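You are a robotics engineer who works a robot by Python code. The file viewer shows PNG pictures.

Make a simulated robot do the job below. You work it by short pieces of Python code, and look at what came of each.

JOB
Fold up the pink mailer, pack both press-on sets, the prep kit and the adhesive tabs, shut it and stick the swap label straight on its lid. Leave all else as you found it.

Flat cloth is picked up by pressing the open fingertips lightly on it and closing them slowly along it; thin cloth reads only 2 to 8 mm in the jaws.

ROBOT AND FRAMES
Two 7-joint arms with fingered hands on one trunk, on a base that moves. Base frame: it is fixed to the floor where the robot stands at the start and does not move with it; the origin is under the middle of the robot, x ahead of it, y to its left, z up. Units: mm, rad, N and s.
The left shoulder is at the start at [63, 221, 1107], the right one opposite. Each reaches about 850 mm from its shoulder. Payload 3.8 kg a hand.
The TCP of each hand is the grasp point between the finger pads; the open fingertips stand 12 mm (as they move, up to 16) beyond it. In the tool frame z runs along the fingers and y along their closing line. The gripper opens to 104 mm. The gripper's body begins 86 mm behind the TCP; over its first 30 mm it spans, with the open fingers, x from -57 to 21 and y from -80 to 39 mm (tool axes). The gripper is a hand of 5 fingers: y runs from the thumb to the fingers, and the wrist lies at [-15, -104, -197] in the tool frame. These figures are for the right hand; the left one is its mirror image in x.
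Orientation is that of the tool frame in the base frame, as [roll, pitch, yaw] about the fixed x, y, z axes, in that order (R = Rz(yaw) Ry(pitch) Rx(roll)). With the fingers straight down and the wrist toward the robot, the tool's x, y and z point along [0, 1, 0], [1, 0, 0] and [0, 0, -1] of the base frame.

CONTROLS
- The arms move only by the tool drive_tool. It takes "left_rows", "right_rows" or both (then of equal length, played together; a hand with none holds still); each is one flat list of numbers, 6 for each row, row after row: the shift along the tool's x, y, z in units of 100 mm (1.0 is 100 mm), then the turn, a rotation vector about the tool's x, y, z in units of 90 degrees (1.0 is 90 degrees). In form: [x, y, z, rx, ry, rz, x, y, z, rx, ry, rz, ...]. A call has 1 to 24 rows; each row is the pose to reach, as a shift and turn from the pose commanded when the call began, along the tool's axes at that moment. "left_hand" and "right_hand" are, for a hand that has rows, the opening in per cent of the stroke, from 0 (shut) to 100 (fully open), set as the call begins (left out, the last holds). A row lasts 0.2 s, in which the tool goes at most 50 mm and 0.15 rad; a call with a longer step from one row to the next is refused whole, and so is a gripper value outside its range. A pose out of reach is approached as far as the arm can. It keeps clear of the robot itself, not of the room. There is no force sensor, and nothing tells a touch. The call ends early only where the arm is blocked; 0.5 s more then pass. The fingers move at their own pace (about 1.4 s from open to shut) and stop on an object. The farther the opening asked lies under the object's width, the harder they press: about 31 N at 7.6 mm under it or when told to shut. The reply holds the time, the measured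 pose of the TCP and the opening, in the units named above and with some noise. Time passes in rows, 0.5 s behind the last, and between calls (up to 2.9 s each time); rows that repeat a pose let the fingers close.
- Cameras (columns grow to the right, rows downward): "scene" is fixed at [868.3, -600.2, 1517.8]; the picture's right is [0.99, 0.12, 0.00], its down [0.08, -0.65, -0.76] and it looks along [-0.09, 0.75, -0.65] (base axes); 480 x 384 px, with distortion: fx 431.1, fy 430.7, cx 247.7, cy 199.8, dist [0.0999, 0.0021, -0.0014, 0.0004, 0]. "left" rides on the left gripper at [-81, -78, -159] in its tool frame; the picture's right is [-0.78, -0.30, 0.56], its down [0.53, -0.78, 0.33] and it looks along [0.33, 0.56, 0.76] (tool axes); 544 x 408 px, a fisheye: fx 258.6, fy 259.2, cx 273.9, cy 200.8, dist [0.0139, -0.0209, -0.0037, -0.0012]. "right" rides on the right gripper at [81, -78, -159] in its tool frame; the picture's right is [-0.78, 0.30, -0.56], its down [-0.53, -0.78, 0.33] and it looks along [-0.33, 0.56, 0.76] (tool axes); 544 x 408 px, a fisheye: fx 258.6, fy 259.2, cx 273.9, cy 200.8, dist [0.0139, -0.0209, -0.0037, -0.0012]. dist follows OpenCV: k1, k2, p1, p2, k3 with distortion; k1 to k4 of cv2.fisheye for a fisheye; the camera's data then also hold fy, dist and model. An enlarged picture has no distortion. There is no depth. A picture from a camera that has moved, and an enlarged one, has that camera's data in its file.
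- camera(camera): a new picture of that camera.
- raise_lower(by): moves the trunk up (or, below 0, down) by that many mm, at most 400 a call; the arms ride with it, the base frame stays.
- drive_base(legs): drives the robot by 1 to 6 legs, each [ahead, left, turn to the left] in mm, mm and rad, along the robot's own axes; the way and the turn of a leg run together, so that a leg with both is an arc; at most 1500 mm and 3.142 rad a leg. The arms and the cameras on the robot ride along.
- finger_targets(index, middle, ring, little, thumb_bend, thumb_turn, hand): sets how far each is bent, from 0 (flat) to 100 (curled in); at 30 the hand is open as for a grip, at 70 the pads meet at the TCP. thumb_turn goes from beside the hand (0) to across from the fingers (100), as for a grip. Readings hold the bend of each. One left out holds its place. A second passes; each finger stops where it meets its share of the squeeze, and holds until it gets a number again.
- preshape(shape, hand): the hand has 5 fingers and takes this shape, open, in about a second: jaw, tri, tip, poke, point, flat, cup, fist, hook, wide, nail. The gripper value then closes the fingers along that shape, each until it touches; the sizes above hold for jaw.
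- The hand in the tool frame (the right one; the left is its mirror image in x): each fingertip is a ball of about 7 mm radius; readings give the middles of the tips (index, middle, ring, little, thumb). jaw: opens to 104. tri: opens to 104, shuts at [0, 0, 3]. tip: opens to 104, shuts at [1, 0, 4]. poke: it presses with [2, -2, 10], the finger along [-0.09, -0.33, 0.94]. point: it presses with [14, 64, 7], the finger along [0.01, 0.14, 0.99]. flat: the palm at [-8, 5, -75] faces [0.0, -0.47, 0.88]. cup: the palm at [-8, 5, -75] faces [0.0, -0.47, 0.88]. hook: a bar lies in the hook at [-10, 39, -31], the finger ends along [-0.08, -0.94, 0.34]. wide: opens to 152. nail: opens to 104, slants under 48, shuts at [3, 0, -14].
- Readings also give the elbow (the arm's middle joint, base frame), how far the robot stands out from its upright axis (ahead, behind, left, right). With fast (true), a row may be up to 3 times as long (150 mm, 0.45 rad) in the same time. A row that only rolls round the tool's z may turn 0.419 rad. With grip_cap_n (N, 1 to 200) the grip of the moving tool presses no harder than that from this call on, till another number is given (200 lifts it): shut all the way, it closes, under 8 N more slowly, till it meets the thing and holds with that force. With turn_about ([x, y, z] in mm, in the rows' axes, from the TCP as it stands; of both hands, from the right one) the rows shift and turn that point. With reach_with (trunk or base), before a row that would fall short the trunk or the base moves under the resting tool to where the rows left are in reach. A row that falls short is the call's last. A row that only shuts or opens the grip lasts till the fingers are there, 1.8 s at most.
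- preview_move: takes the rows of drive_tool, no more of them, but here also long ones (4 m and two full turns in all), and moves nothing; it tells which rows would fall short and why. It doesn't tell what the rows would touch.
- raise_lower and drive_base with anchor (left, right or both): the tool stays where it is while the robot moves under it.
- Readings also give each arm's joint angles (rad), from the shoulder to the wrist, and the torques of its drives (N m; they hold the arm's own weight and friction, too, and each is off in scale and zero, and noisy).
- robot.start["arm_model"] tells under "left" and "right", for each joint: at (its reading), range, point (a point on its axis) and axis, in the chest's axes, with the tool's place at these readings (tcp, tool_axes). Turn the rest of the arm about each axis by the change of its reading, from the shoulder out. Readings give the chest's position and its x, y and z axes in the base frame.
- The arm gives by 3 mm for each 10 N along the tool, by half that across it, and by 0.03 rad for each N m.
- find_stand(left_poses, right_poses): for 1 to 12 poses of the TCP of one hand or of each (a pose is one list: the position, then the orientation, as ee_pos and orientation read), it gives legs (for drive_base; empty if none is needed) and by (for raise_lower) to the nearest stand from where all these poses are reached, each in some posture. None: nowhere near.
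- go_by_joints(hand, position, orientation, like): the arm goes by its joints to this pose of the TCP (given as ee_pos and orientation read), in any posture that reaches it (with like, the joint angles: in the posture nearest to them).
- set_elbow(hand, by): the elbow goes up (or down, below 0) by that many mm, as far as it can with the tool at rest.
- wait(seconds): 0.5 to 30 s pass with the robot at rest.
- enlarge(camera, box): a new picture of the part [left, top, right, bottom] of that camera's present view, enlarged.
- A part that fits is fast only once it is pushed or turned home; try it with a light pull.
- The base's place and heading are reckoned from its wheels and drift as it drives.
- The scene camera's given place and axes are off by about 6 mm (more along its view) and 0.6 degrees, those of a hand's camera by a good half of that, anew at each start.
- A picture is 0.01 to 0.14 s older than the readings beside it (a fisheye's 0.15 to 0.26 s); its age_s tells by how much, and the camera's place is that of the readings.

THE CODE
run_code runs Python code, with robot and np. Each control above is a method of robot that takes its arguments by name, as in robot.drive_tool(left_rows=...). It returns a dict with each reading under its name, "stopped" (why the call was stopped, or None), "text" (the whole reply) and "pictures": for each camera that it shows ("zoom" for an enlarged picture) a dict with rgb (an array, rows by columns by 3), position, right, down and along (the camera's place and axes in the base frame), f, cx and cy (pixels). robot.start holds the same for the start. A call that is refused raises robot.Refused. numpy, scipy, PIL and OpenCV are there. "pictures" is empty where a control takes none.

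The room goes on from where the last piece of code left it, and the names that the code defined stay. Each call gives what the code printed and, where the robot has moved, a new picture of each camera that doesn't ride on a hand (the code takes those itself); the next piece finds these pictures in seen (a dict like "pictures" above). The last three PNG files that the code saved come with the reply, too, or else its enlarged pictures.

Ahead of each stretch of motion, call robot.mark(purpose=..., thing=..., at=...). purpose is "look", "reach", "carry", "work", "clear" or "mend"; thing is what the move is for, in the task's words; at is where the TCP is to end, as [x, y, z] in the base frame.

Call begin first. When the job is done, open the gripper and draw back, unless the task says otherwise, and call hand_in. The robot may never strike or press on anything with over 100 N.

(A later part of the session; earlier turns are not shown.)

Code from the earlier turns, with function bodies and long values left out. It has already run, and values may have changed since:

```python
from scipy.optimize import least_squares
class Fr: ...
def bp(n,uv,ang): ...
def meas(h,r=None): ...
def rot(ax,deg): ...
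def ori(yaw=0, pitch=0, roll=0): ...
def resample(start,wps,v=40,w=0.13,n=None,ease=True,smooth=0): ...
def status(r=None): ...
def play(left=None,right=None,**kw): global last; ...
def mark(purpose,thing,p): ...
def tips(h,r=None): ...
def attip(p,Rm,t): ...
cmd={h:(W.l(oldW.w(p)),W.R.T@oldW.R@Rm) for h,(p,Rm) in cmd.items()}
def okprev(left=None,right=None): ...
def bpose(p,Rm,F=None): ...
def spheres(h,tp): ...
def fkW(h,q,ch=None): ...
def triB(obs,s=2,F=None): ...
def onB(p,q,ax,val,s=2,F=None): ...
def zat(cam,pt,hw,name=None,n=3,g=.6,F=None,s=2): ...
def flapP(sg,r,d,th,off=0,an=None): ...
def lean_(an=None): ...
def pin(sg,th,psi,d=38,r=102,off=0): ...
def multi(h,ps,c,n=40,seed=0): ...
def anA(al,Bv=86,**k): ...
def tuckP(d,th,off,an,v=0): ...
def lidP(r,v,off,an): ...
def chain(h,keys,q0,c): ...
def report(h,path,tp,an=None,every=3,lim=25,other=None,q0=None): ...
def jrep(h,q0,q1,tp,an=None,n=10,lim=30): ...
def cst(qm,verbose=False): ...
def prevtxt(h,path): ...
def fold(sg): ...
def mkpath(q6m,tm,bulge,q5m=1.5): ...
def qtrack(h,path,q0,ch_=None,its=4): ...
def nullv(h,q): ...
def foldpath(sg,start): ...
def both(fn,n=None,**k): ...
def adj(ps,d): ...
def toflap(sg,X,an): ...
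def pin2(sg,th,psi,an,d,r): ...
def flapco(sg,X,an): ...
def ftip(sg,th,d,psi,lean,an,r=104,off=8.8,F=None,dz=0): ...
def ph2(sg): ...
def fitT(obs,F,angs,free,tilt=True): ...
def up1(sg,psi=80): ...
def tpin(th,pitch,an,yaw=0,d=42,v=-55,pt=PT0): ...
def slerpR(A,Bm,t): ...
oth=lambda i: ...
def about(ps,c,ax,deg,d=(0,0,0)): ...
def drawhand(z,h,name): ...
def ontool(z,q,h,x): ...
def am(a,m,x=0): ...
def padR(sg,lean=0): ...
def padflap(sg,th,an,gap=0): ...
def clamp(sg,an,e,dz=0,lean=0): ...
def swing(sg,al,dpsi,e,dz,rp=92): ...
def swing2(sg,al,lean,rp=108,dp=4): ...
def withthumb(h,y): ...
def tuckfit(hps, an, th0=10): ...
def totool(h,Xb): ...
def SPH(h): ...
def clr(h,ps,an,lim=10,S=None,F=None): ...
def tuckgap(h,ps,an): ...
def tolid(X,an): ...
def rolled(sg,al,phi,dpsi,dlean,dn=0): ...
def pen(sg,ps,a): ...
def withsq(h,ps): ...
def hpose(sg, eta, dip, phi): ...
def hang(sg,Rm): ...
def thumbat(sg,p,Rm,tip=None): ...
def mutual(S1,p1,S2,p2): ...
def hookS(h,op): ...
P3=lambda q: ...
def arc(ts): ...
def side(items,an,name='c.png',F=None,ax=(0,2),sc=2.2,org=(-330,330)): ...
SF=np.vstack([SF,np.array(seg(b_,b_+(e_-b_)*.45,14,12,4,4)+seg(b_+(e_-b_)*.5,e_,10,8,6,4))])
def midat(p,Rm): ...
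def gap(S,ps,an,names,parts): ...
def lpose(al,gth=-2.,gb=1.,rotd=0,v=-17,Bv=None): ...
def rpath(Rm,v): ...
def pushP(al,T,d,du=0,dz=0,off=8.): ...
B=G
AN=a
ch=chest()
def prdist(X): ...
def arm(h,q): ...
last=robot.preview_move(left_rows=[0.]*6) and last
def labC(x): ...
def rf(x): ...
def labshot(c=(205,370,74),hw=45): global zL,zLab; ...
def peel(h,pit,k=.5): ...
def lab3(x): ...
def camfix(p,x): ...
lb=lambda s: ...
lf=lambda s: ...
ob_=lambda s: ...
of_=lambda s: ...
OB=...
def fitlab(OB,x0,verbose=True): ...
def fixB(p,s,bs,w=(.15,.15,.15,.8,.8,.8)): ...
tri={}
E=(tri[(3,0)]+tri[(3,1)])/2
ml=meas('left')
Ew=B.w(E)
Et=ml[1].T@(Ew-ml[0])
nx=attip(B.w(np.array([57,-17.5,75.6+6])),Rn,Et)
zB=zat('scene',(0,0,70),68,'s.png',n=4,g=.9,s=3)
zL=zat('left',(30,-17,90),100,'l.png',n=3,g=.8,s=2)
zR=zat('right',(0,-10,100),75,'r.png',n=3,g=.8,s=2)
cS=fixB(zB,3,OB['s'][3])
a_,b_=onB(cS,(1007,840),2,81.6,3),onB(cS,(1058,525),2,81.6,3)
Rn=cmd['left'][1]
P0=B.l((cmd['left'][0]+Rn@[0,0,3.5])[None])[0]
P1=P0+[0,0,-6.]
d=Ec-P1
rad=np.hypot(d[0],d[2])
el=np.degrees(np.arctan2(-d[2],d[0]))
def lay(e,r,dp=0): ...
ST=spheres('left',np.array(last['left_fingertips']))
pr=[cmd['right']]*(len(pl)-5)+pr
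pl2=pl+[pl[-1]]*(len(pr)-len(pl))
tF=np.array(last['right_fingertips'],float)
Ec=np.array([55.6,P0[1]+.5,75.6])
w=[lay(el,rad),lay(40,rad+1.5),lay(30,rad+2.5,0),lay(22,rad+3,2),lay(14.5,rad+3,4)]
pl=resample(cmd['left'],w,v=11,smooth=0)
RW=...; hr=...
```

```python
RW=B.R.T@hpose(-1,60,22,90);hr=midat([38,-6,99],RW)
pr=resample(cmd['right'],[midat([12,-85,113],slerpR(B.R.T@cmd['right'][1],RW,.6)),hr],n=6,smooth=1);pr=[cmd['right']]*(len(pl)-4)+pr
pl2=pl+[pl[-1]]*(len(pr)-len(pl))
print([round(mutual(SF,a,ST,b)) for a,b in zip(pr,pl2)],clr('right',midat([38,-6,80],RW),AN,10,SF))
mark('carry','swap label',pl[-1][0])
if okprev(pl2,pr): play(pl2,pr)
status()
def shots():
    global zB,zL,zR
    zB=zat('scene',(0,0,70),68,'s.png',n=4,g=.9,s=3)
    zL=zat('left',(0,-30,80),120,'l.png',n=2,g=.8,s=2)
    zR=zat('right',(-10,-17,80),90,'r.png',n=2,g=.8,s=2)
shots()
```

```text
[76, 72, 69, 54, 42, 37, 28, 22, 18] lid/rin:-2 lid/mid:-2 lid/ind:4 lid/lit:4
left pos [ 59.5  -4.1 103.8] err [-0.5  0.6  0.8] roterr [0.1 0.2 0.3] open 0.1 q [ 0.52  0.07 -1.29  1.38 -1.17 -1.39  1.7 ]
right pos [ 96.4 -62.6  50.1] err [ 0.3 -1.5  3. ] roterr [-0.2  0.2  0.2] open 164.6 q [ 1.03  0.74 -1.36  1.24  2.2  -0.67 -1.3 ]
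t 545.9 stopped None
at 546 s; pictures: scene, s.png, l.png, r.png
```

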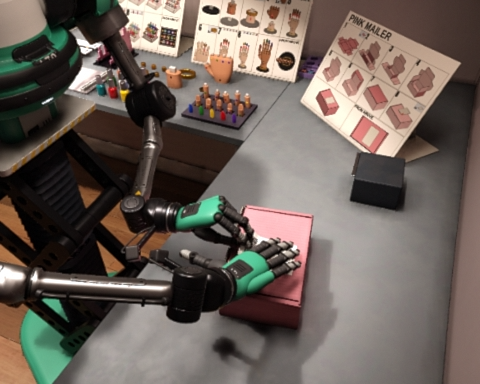

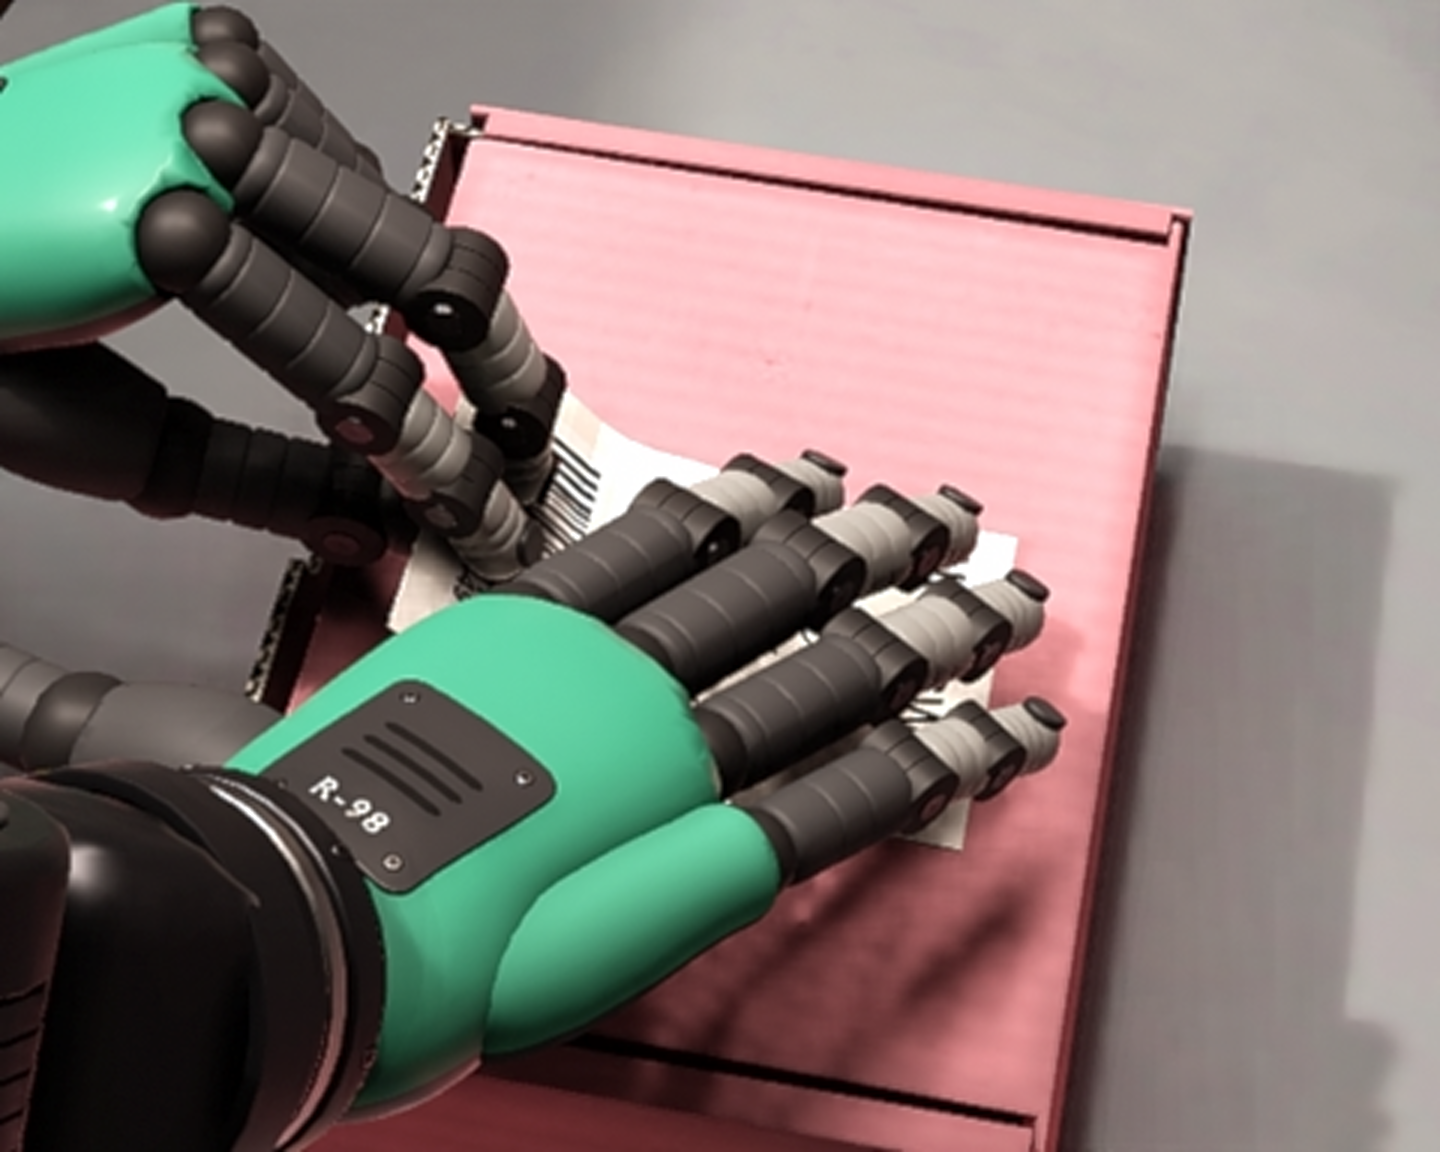

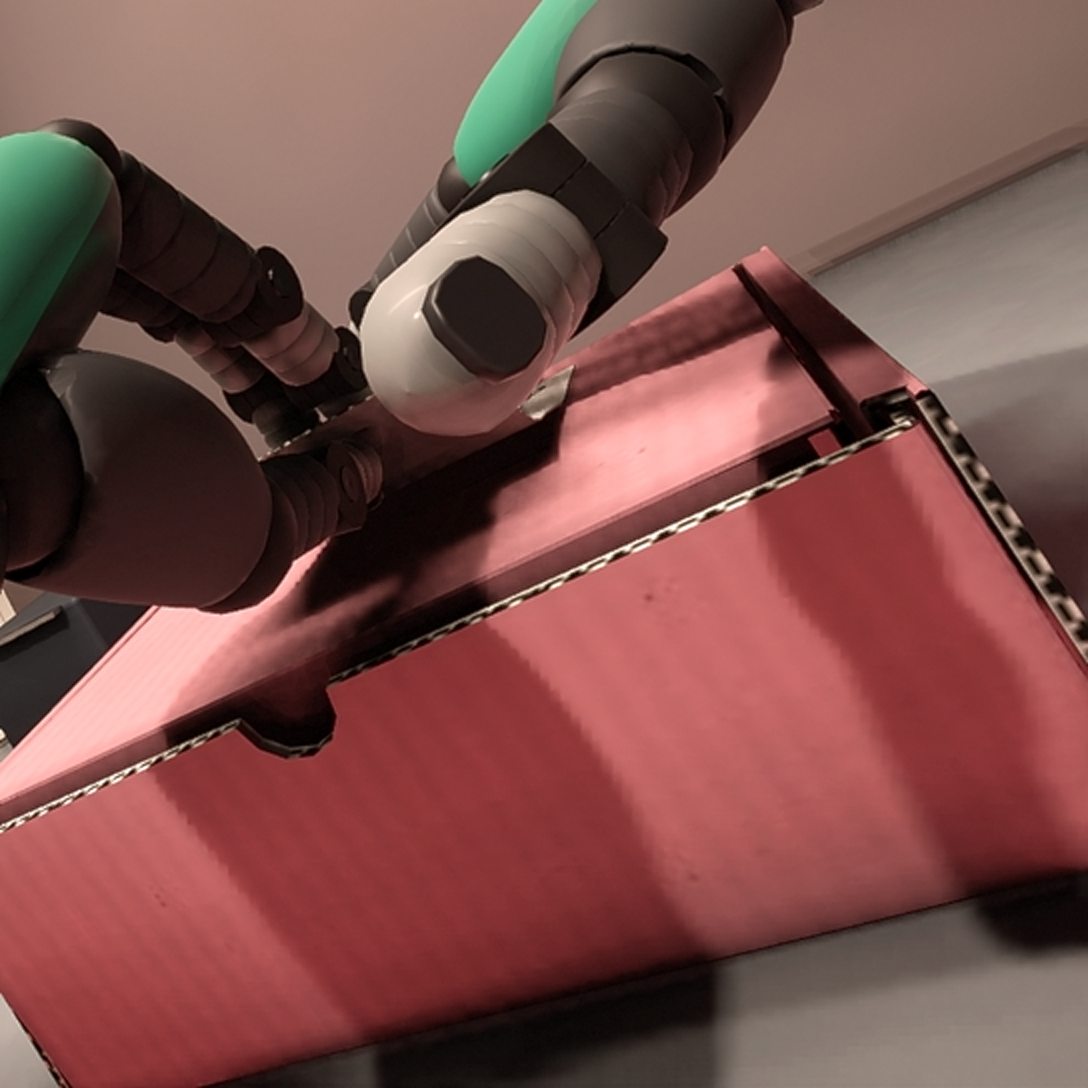

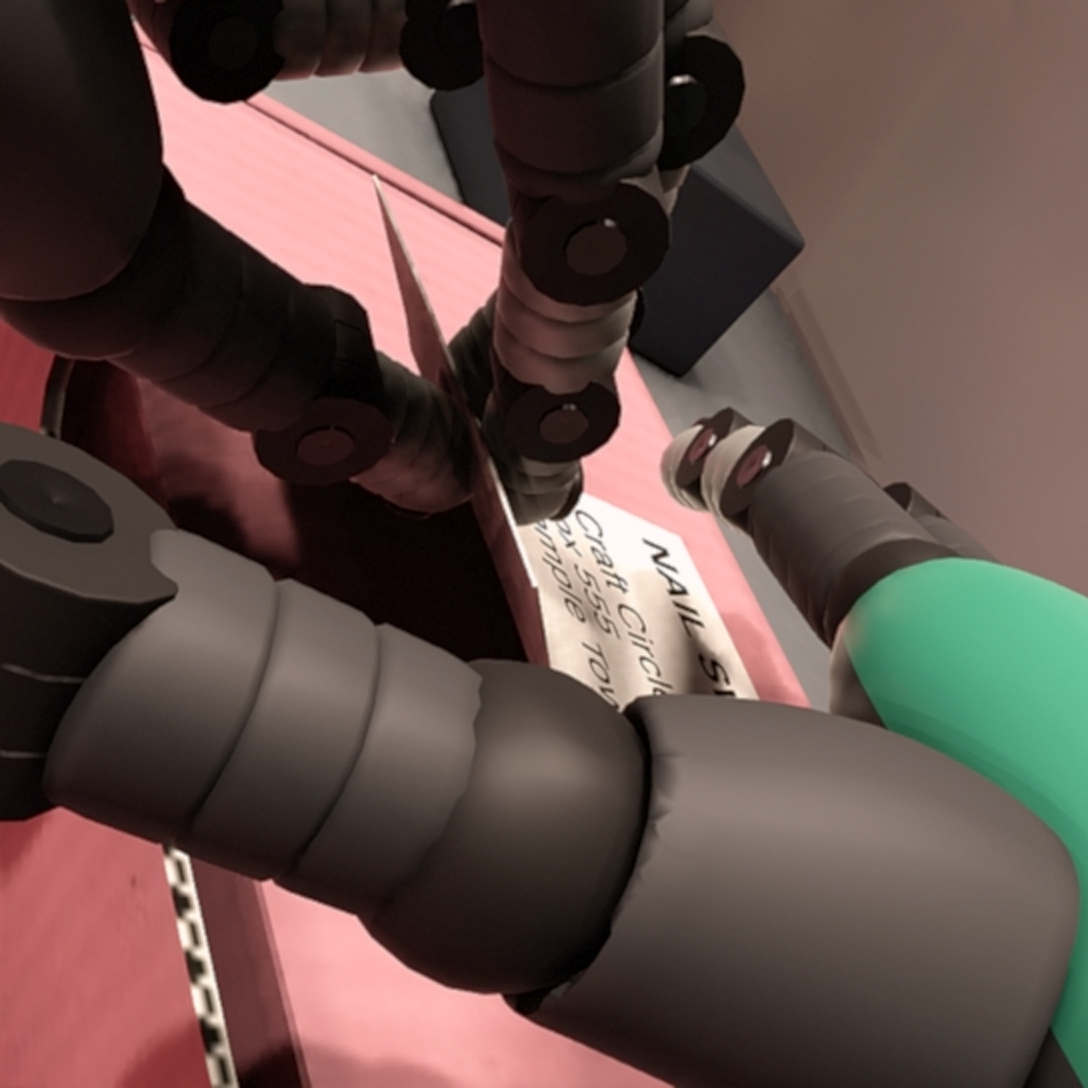

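```python
cS=fixB(zB,3,[(lb(1),(1171,243)),(ob_(1),(1193,209)),(lb(-1),(1036,1113)),(lf(1),(470,139)),(of_(1),(473,104))])
a_,b_=onB(cS,(962,850),2,76,3),onB(cS,(1017,537),2,76,3);print(a_,b_,np.degrees(-np.arctan2((b_-a_)[0],(b_-a_)[1])).round(1))
print(B.l(tips('right')).round(1).tolist(),B.l(tips('left')).round(1).tolist(),last['left_fingertips'])
cR=fixB(zR,2,[]) if False else zR
print(triB([(cS,(np.array((389,628))+.5)/1.5-.5),(zR,(535,585))]))
```

```text
cam [ 0.6  4.9 -2.6 -0.   0.   0.1] [0.6 0.4 0.3 0.8 0.3]
[ 51.7 -55.8  76. ] [51.8 20.8 76. ] -0.1
[[12.0, -5.7, 103.6], [38.0, -7.2, 101.5], [51.7, -26.5, 103.0], [59.3, -59.0, 108.8], [-145.3, -88.0, 120.2]] [[-40.9, -28.4, 104.9], [-40.8, -11.7, 106.7], [-103.6, 2.7, 137.6], [-109.8, 15.1, 138.0], [-47.8, -20.9, 98.1]] [[-8.1, 3.6, 3.6], [8.6, 5.8, 3.1], [25.2, -3.4, -65.7], [37.8, -6.1, -70.7], [-0.2, -5.6, 1.9]]
(array([-52.1, -55.4, 109.2]), array([0., 0.]))
at 546 s; pictures: none, as the robot has not moved
```

```python
pl=resample(cmd['left'],[adj(cmd['left'],B.R@np.array([5.5,0,-.5]))],n=2,ease=False)
pr=[midat([39,-5,z],RW) for z in (96,91,85,80,76,76)]
mark('work','swap label',pr[-1][0])
if okprev(pl,pr): play(pl,pr)
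status();print(B.l(tips('right')).round(1).tolist())
shots()
```

```text
left pos [ 64.7  -3.9 103.1] err [-0.8 -0.1  0.6] roterr [ 0.1  0.3 -0. ] open 0.1 q [ 0.53  0.07 -1.28  1.36 -1.16 -1.38  1.71]
right pos [ 98.1 -59.6  26.3] err [1.2 0.3 2.2] roterr [ 0.2 -0.1  0.2] open 164.4 q [ 0.98  0.69 -1.33  1.16  2.22 -0.68 -1.38]
t 547.2 stopped None
[[14.3, -2.6, 79.9], [38.7, -4.6, 80.0], [53.6, -24.3, 80.0], [61.1, -56.8, 85.6], [-143.6, -85.6, 95.7]]
at 547 s; pictures: scene, s.png, l.png, r.png
```

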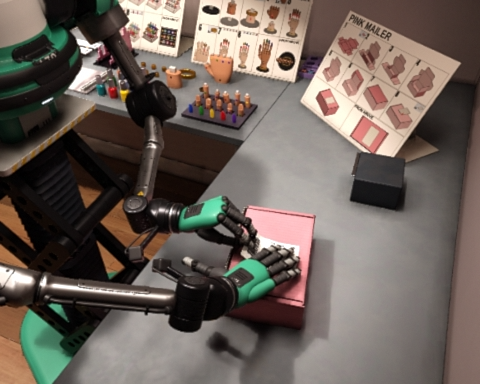

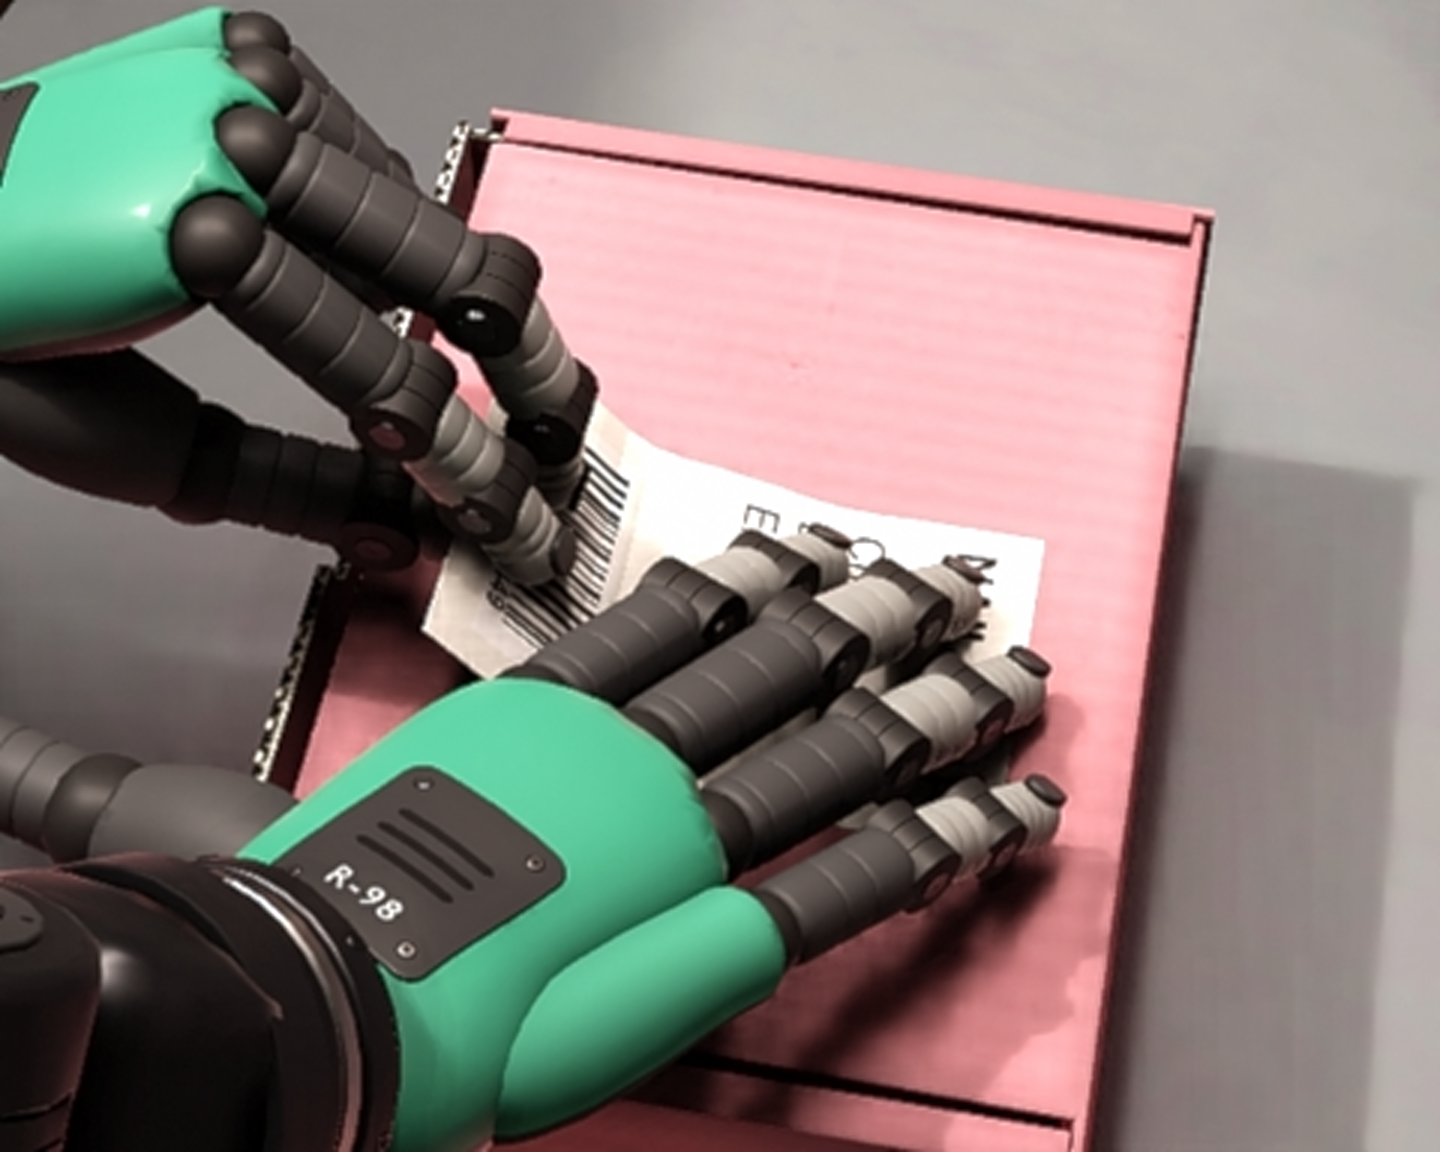

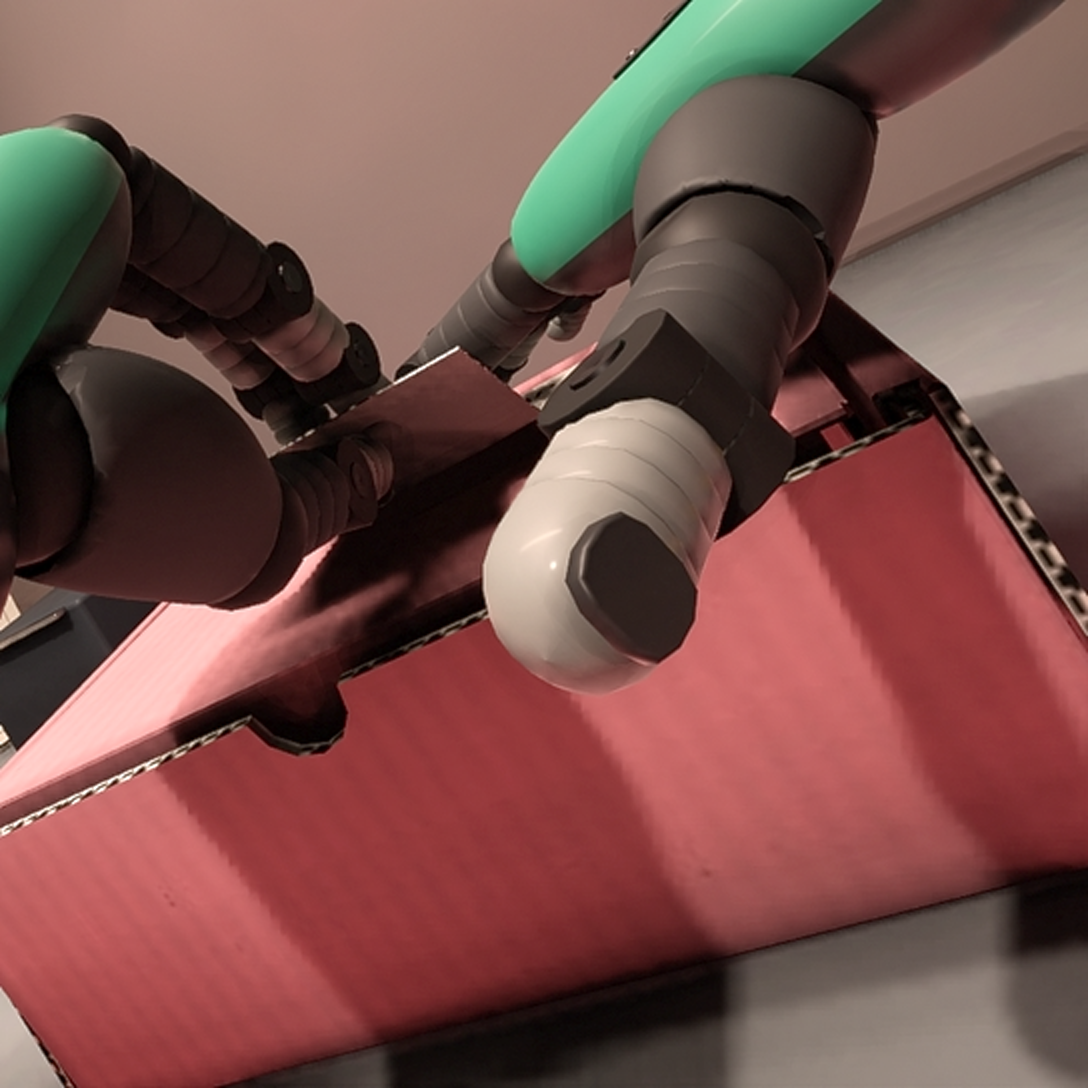

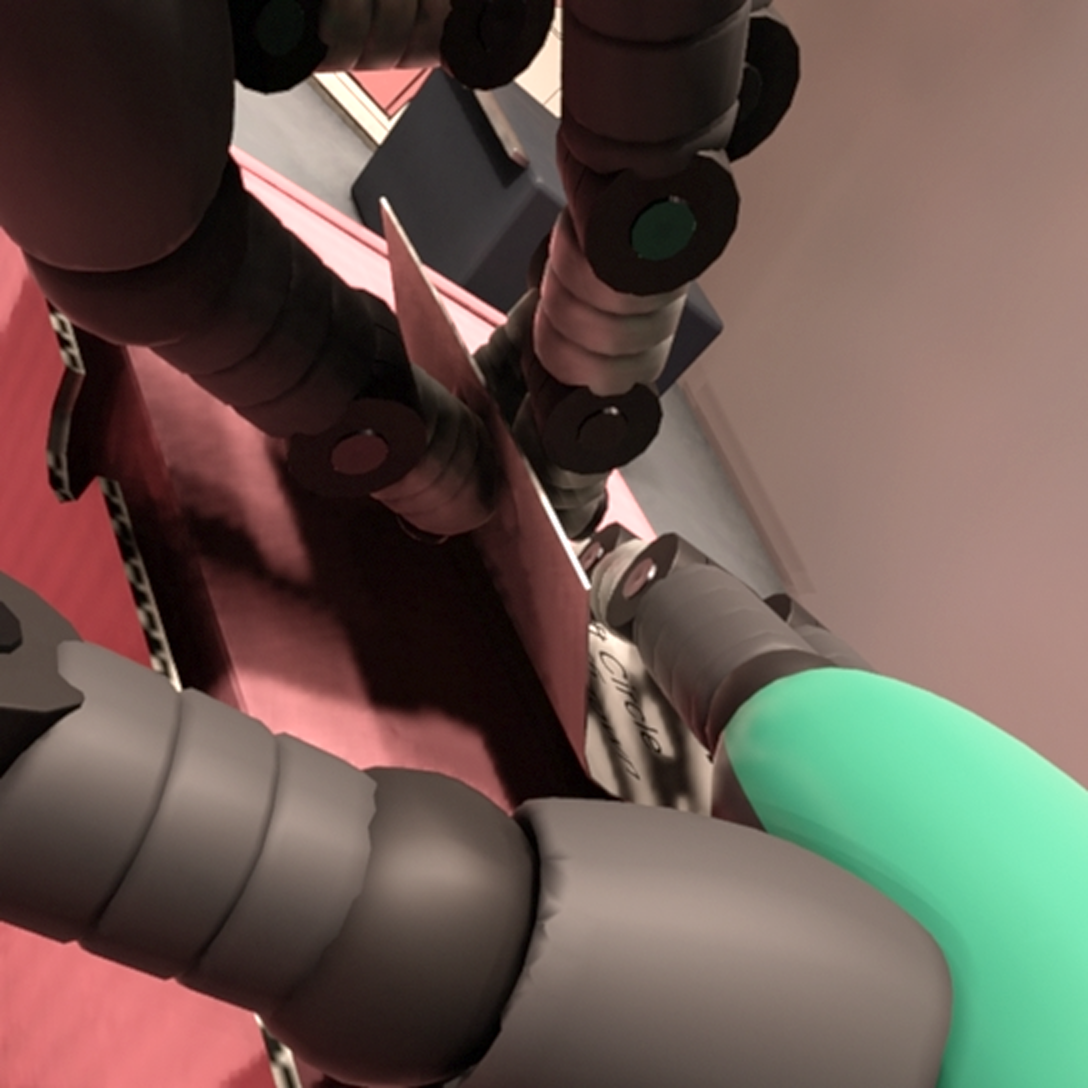

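```python
obs=[(zB,'lid',(148.3,108,-1.8),P3((1194,245))),(zB,'oL',(75.5,192.4,-1.8),P3((1216,211))),(zB,'lid',(148.3,-108,-1.8),P3((1075,1117))),(zB,'lid',(292.3,108,-1.8),P3((491,142))),(zB,'oL',(-75.5,192.4,-1.8),P3((494,107)))]
# shift of the box from the same five corners, seen before and after
old=np.array([onB(cS,q,2,75.5,3) for q in [(1171,243),(1193,209),(1036,1113),(470,139),(473,104)]]);new=np.array([onB(cS,q,2,75.5,3) for q in [(1194,245),(1216,211),(1075,1117),(491,142),(494,107)]])
so=least_squares(lambda x:(old@rot('z',x[2]).T+[x[0],x[1],0]-new)[:,:2].ravel(),[0,0,0]);print(so.x.round(2))
print('far-left corner',(onB(cS,(1045,541),2,76,3)-[so.x[0],so.x[1],0])@rot('z',so.x[2]))
B=Fr(B.w(np.array([so.x[0],so.x[1],0]))[:2],B.a+np.radians(so.x[2]),0)
RW=B.R.T@cmd['right'][1];tc=B.l((cmd['right'][0]+cmd['right'][1]@tF[1])[None])[0];print(tc)
pr=[midat([tc[0],tc[1],z],RW) for z in (73,70,69)]
print(clr('right',pr[-1],AN,12,SF))
c0=cmd['left'];rest=bpose([-105,170,150],ori(-22,52,0))
pl=[c0]+resample(c0,[adj(c0,B.R@np.array([-30,0,2.]))],n=3,ease=False);pl+=resample(pl[-1],[adj(c0,B.R@np.array([-62,15,18.])),rest],v=38,smooth=1)
STo=spheres('left',np.array(last['left_fingertips'])+np.array([[0,7,0],[0,7,0],[0,0,0],[0,0,0],[0,-8,0]]))
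Q=qtrack('left',pl,last['left_joint angles'])
for p,q in zip(pl,Q): print(B.l(p[0][None])[0].round(),clr('left',p,AN,10,STo),round(mutual(SF,pr[-1],STo,p)),q.round(2),fkW('left',q,ch)[1][[3,5]].round().tolist())
print(okprev(pl,pr))
```

```text
[5.38 0.21 0.37]
far-left corner [51.84954705 20.35893412 76.        ]
[33.58467577 -5.42506241 76.        ]
lid/rin:-9 lid/mid:-8 lid/ind:-7 lid/lit:-7 oR/thu:7 sR/thu:7 lid/thu:8 F/thu:8 iR/thu:9 sR/lit:10 B/lit:10 eFR/thu:10 dR/thu:10 dR/lit:11 iR/lit:11 T/thu:11
[-46. -21. 103.] lid/thu:3 T/thu:4 F/thu:6 16 [ 0.53  0.07 -1.28  1.37 -1.17 -1.38  1.71] [[-292.0, 261.0, 188.0], [-155.0, -32.0, 126.0]]
[-56. -21. 103.] lid/thu:5 T/thu:6 F/thu:6 23 [ 0.51  0.08 -1.29  1.4  -1.17 -1.4   1.7 ] [[-296.0, 262.0, 185.0], [-165.0, -34.0, 127.0]]
[-66. -21. 104.] lid/thu:8 T/thu:8 F/thu:9 30 [ 0.5   0.08 -1.3   1.42 -1.18 -1.42  1.69] [[-300.0, 264.0, 183.0], [-175.0, -36.0, 127.0]]
[-76. -21. 105.]  38 [ 0.48  0.09 -1.31  1.45 -1.19 -1.44  1.68] [[-304.0, 265.0, 181.0], [-185.0, -37.0, 128.0]]
[-92. -10. 113.]  54 [ 0.46  0.13 -1.32  1.55 -1.2  -1.47  1.64] [[-312.0, 279.0, 178.0], [-202.0, -28.0, 137.0]]
[-104.   13.  122.]  81 [ 0.43  0.25 -1.33  1.7  -1.19 -1.45  1.6 ] [[-320.0, 312.0, 178.0], [-218.0, 0.0, 147.0]]
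[-107.   45.  129.]  107 [ 0.42  0.42 -1.33  1.88 -1.15 -1.38  1.6 ] [[-328.0, 362.0, 188.0], [-228.0, 50.0, 157.0]]
[-106.   80.  135.]  130 [ 0.42  0.61 -1.31  2.02 -1.1  -1.28  1.63] [[-337.0, 412.0, 209.0], [-232.0, 103.0, 166.0]]
[-106.  116.  141.]  153 [ 0.42  0.8  -1.3   2.13 -1.06 -1.17  1.7 ] [[-349.0, 458.0, 239.0], [-235.0, 156.0, 175.0]]
[-105.  147.  146.]  176 [ 0.43  0.98 -1.29  2.21 -1.05 -1.05  1.81] [[-361.0, 495.0, 275.0], [-235.0, 204.0, 183.0]]
[-105.  170.  150.]  194 [ 0.43  1.1  -1.28  2.24 -1.07 -0.98  1.9 ] [[-372.0, 515.0, 302.0], [-236.0, 237.0, 189.0]]
True
at 547 s; pictures: scene
```

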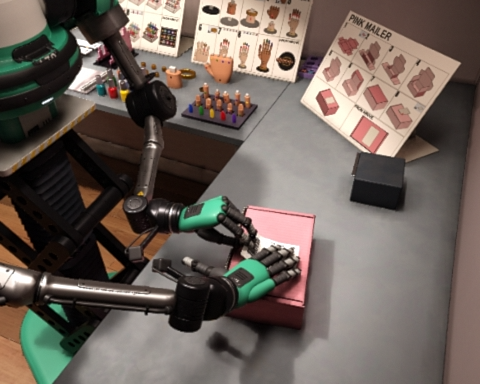

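```python
mark('clear','swap label',rest[0])
if okprev(pl,pr): play(pl,pr,left_hand=13/1.04,grip_cap_n=200)
status();print(B.l(tips('right')).round(1).tolist())
shots()
```

```text
left pos [-26.1 176.4 148.8] err [-1.6  1.5 -1.2] roterr [-0.2  0.1  0.1] open 14.7 q [ 0.43  1.1  -1.27  2.24 -1.08 -0.98  1.9 ]
right pos [ 96.2 -59.2  22.7] err [-0.8  0.7  5.6] roterr [ 1.  -0.6  0.4] open 165.1 q [ 0.98  0.68 -1.34  1.14  2.27 -0.67 -1.43]
t 550.6 stopped None
[[7.2, -3.2, 78.5], [30.6, -4.7, 78.0], [44.9, -23.3, 79.2], [52.8, -57.1, 83.2], [-152.1, -85.5, 90.6]]
at 551 s; pictures: scene, s.png, l.png, r.png
```

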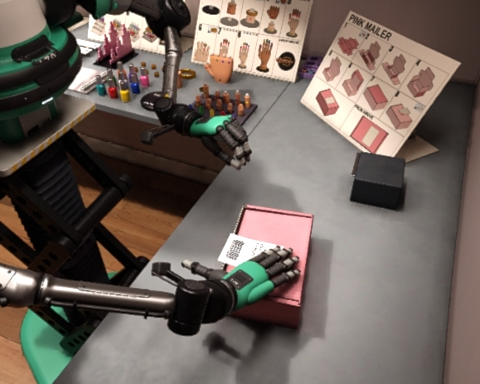

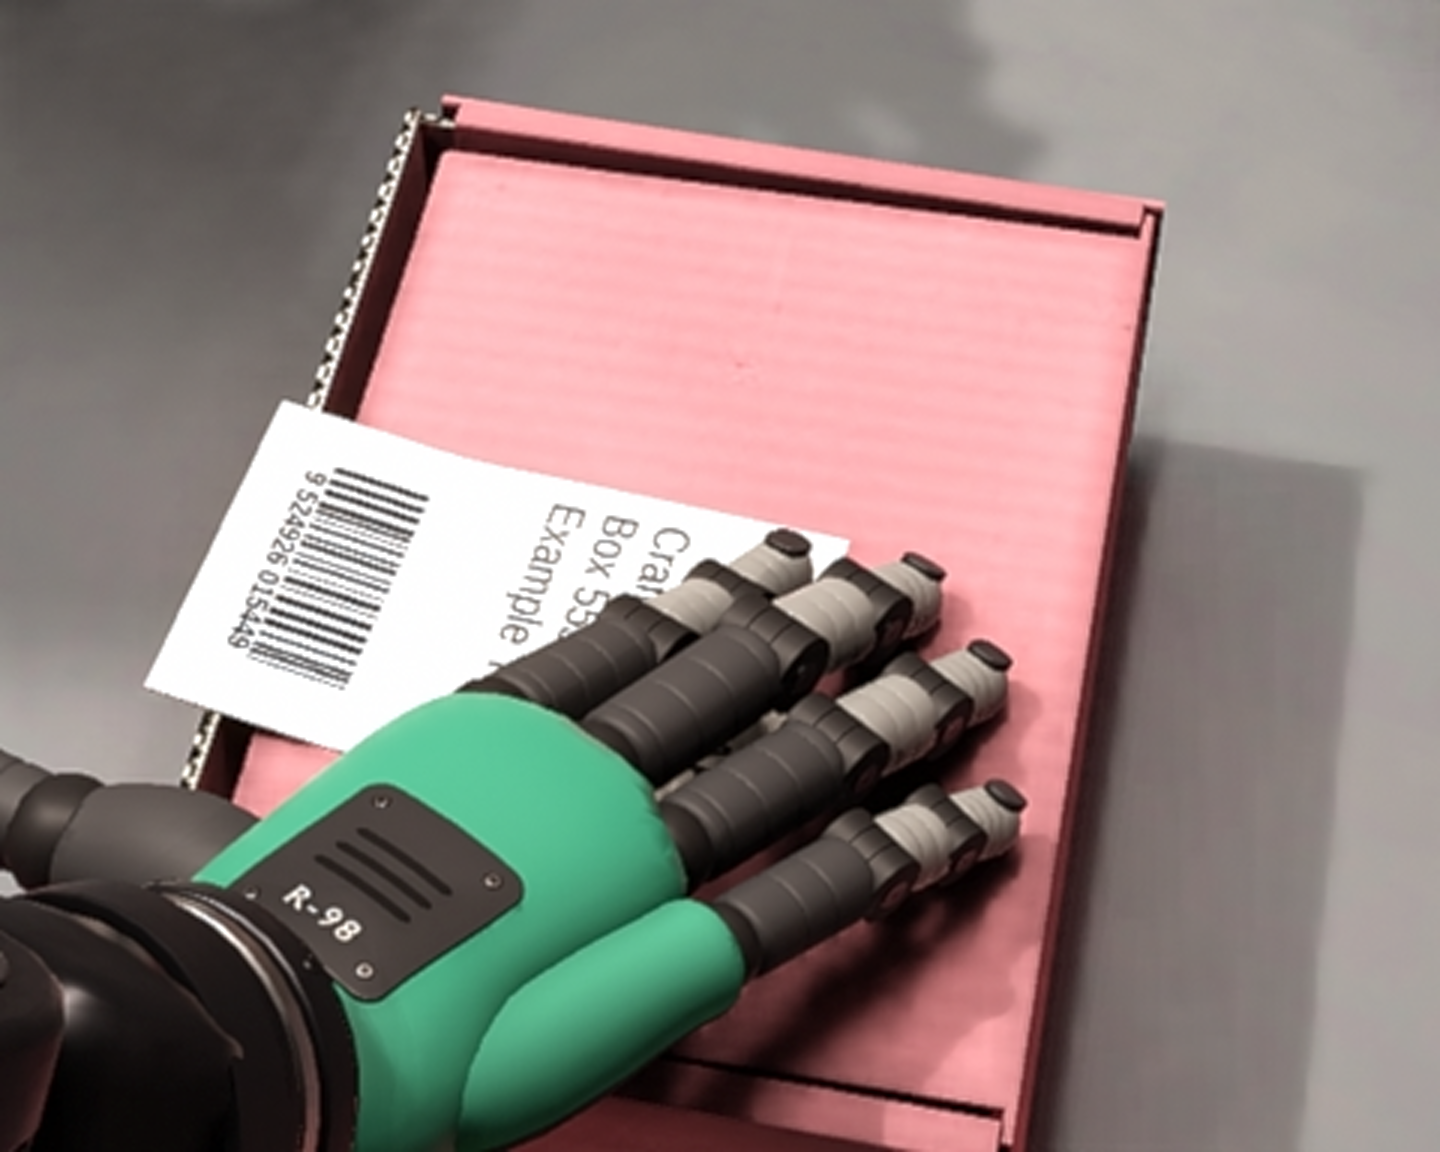

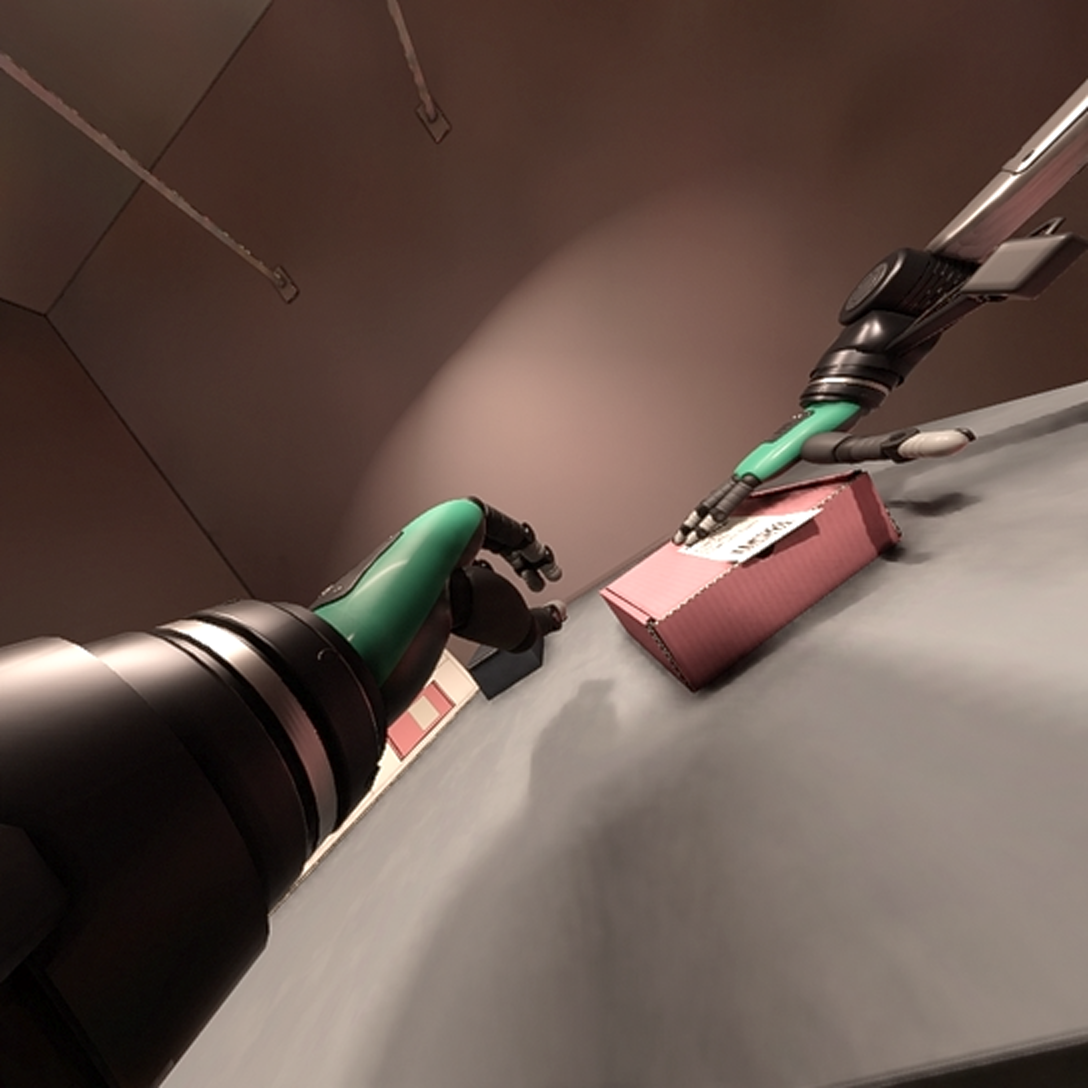

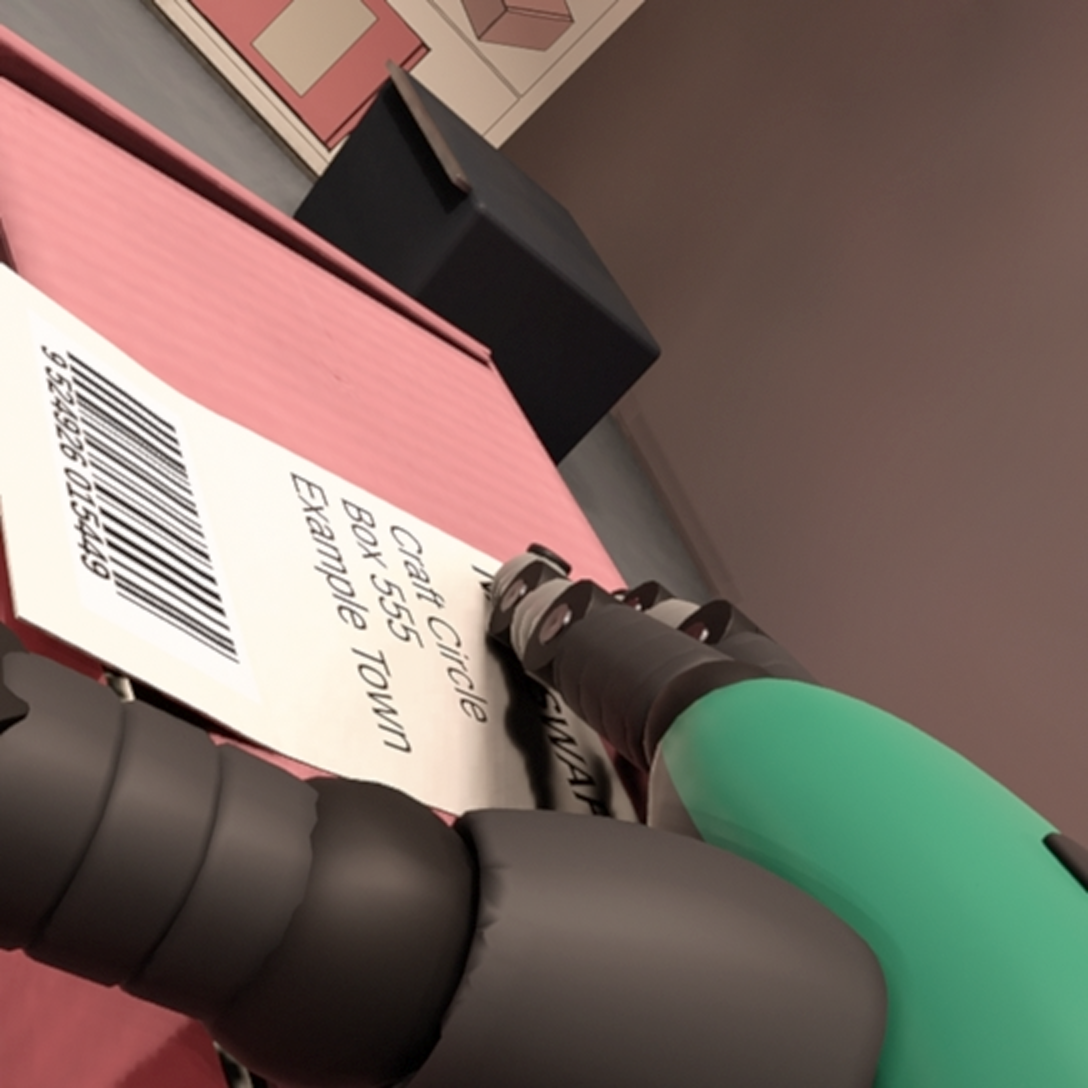

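```python
zL=zat('left',(-60,-17,75),45,'l.png',n=4,g=.8,s=2)
zR=zat('right',(-50,-17,75),120,'r.png',n=3,g=.8,s=2)
obs=[(zB,'lid',(148.3,108,-1.8),P3((1143,236))),(zB,'oL',(75.5,192.4,-1.8),P3((1165,203))),(zB,'lid',(148.3,-108,-1.8),P3((1006,1110))),(zB,'lid',(292.3,108,-1.8),P3((441,151))),(zB,'oL',(-75.5,192.4,-1.8),P3((444,95))),(zB,'F',(-147.5,115.7,-1.8),P3((409,108)))]
G,a=fitT(obs,B,AN,['lid','F'],tilt=False);print(180-a['B']-a['lid'])
B=G;AN=a
cS=fixB(zB,3,[(bp(n,uv,AN),np.array(q)*3+1) for p,n,uv,q in obs])
print('near L',[onB(cS,(283,399),2,z,3).tolist() for z in (74,77)],'near R',[onB(cS,(145,686),2,z,3).tolist() for z in (74,77)],'far L',onB(cS,(850,540),2,74.5,3))
print(last['left_bend'],last['left_fingertips'])
```

```text
pose [102.4  20.8] 8.8 tilt -0.0 dS [-0.   0.  -1.5] {'lid': 89.9, 'F': 85.5} res [0.7 0.4 0.9 1.1 0.4 0.6]
-2.1415179629810694
cam [-1.1  3.5 -2.1 -0.1 -0.1  0. ] [0.5 0.2 0.2 0.9 0.2 0.4]
near L [[-86.9, 27.3, 74.0], [-86.1, 24.5, 77.0]] near R [[-93.9, -48.9, 74.0], [-93.1, -51.3, 77.0]] far L [26.6 14.3 74.5]
[65.0, 66.0, 95.0, 96.0, 64.0, 100.0] [[-7.8, 12.5, 4.4], [9.1, 13.2, 3.3], [24.9, -6.4, -55.8], [36.9, -8.6, -61.7], [0.4, -14.9, 2.7]]
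at 551 s; pictures: l.png, r.png
```

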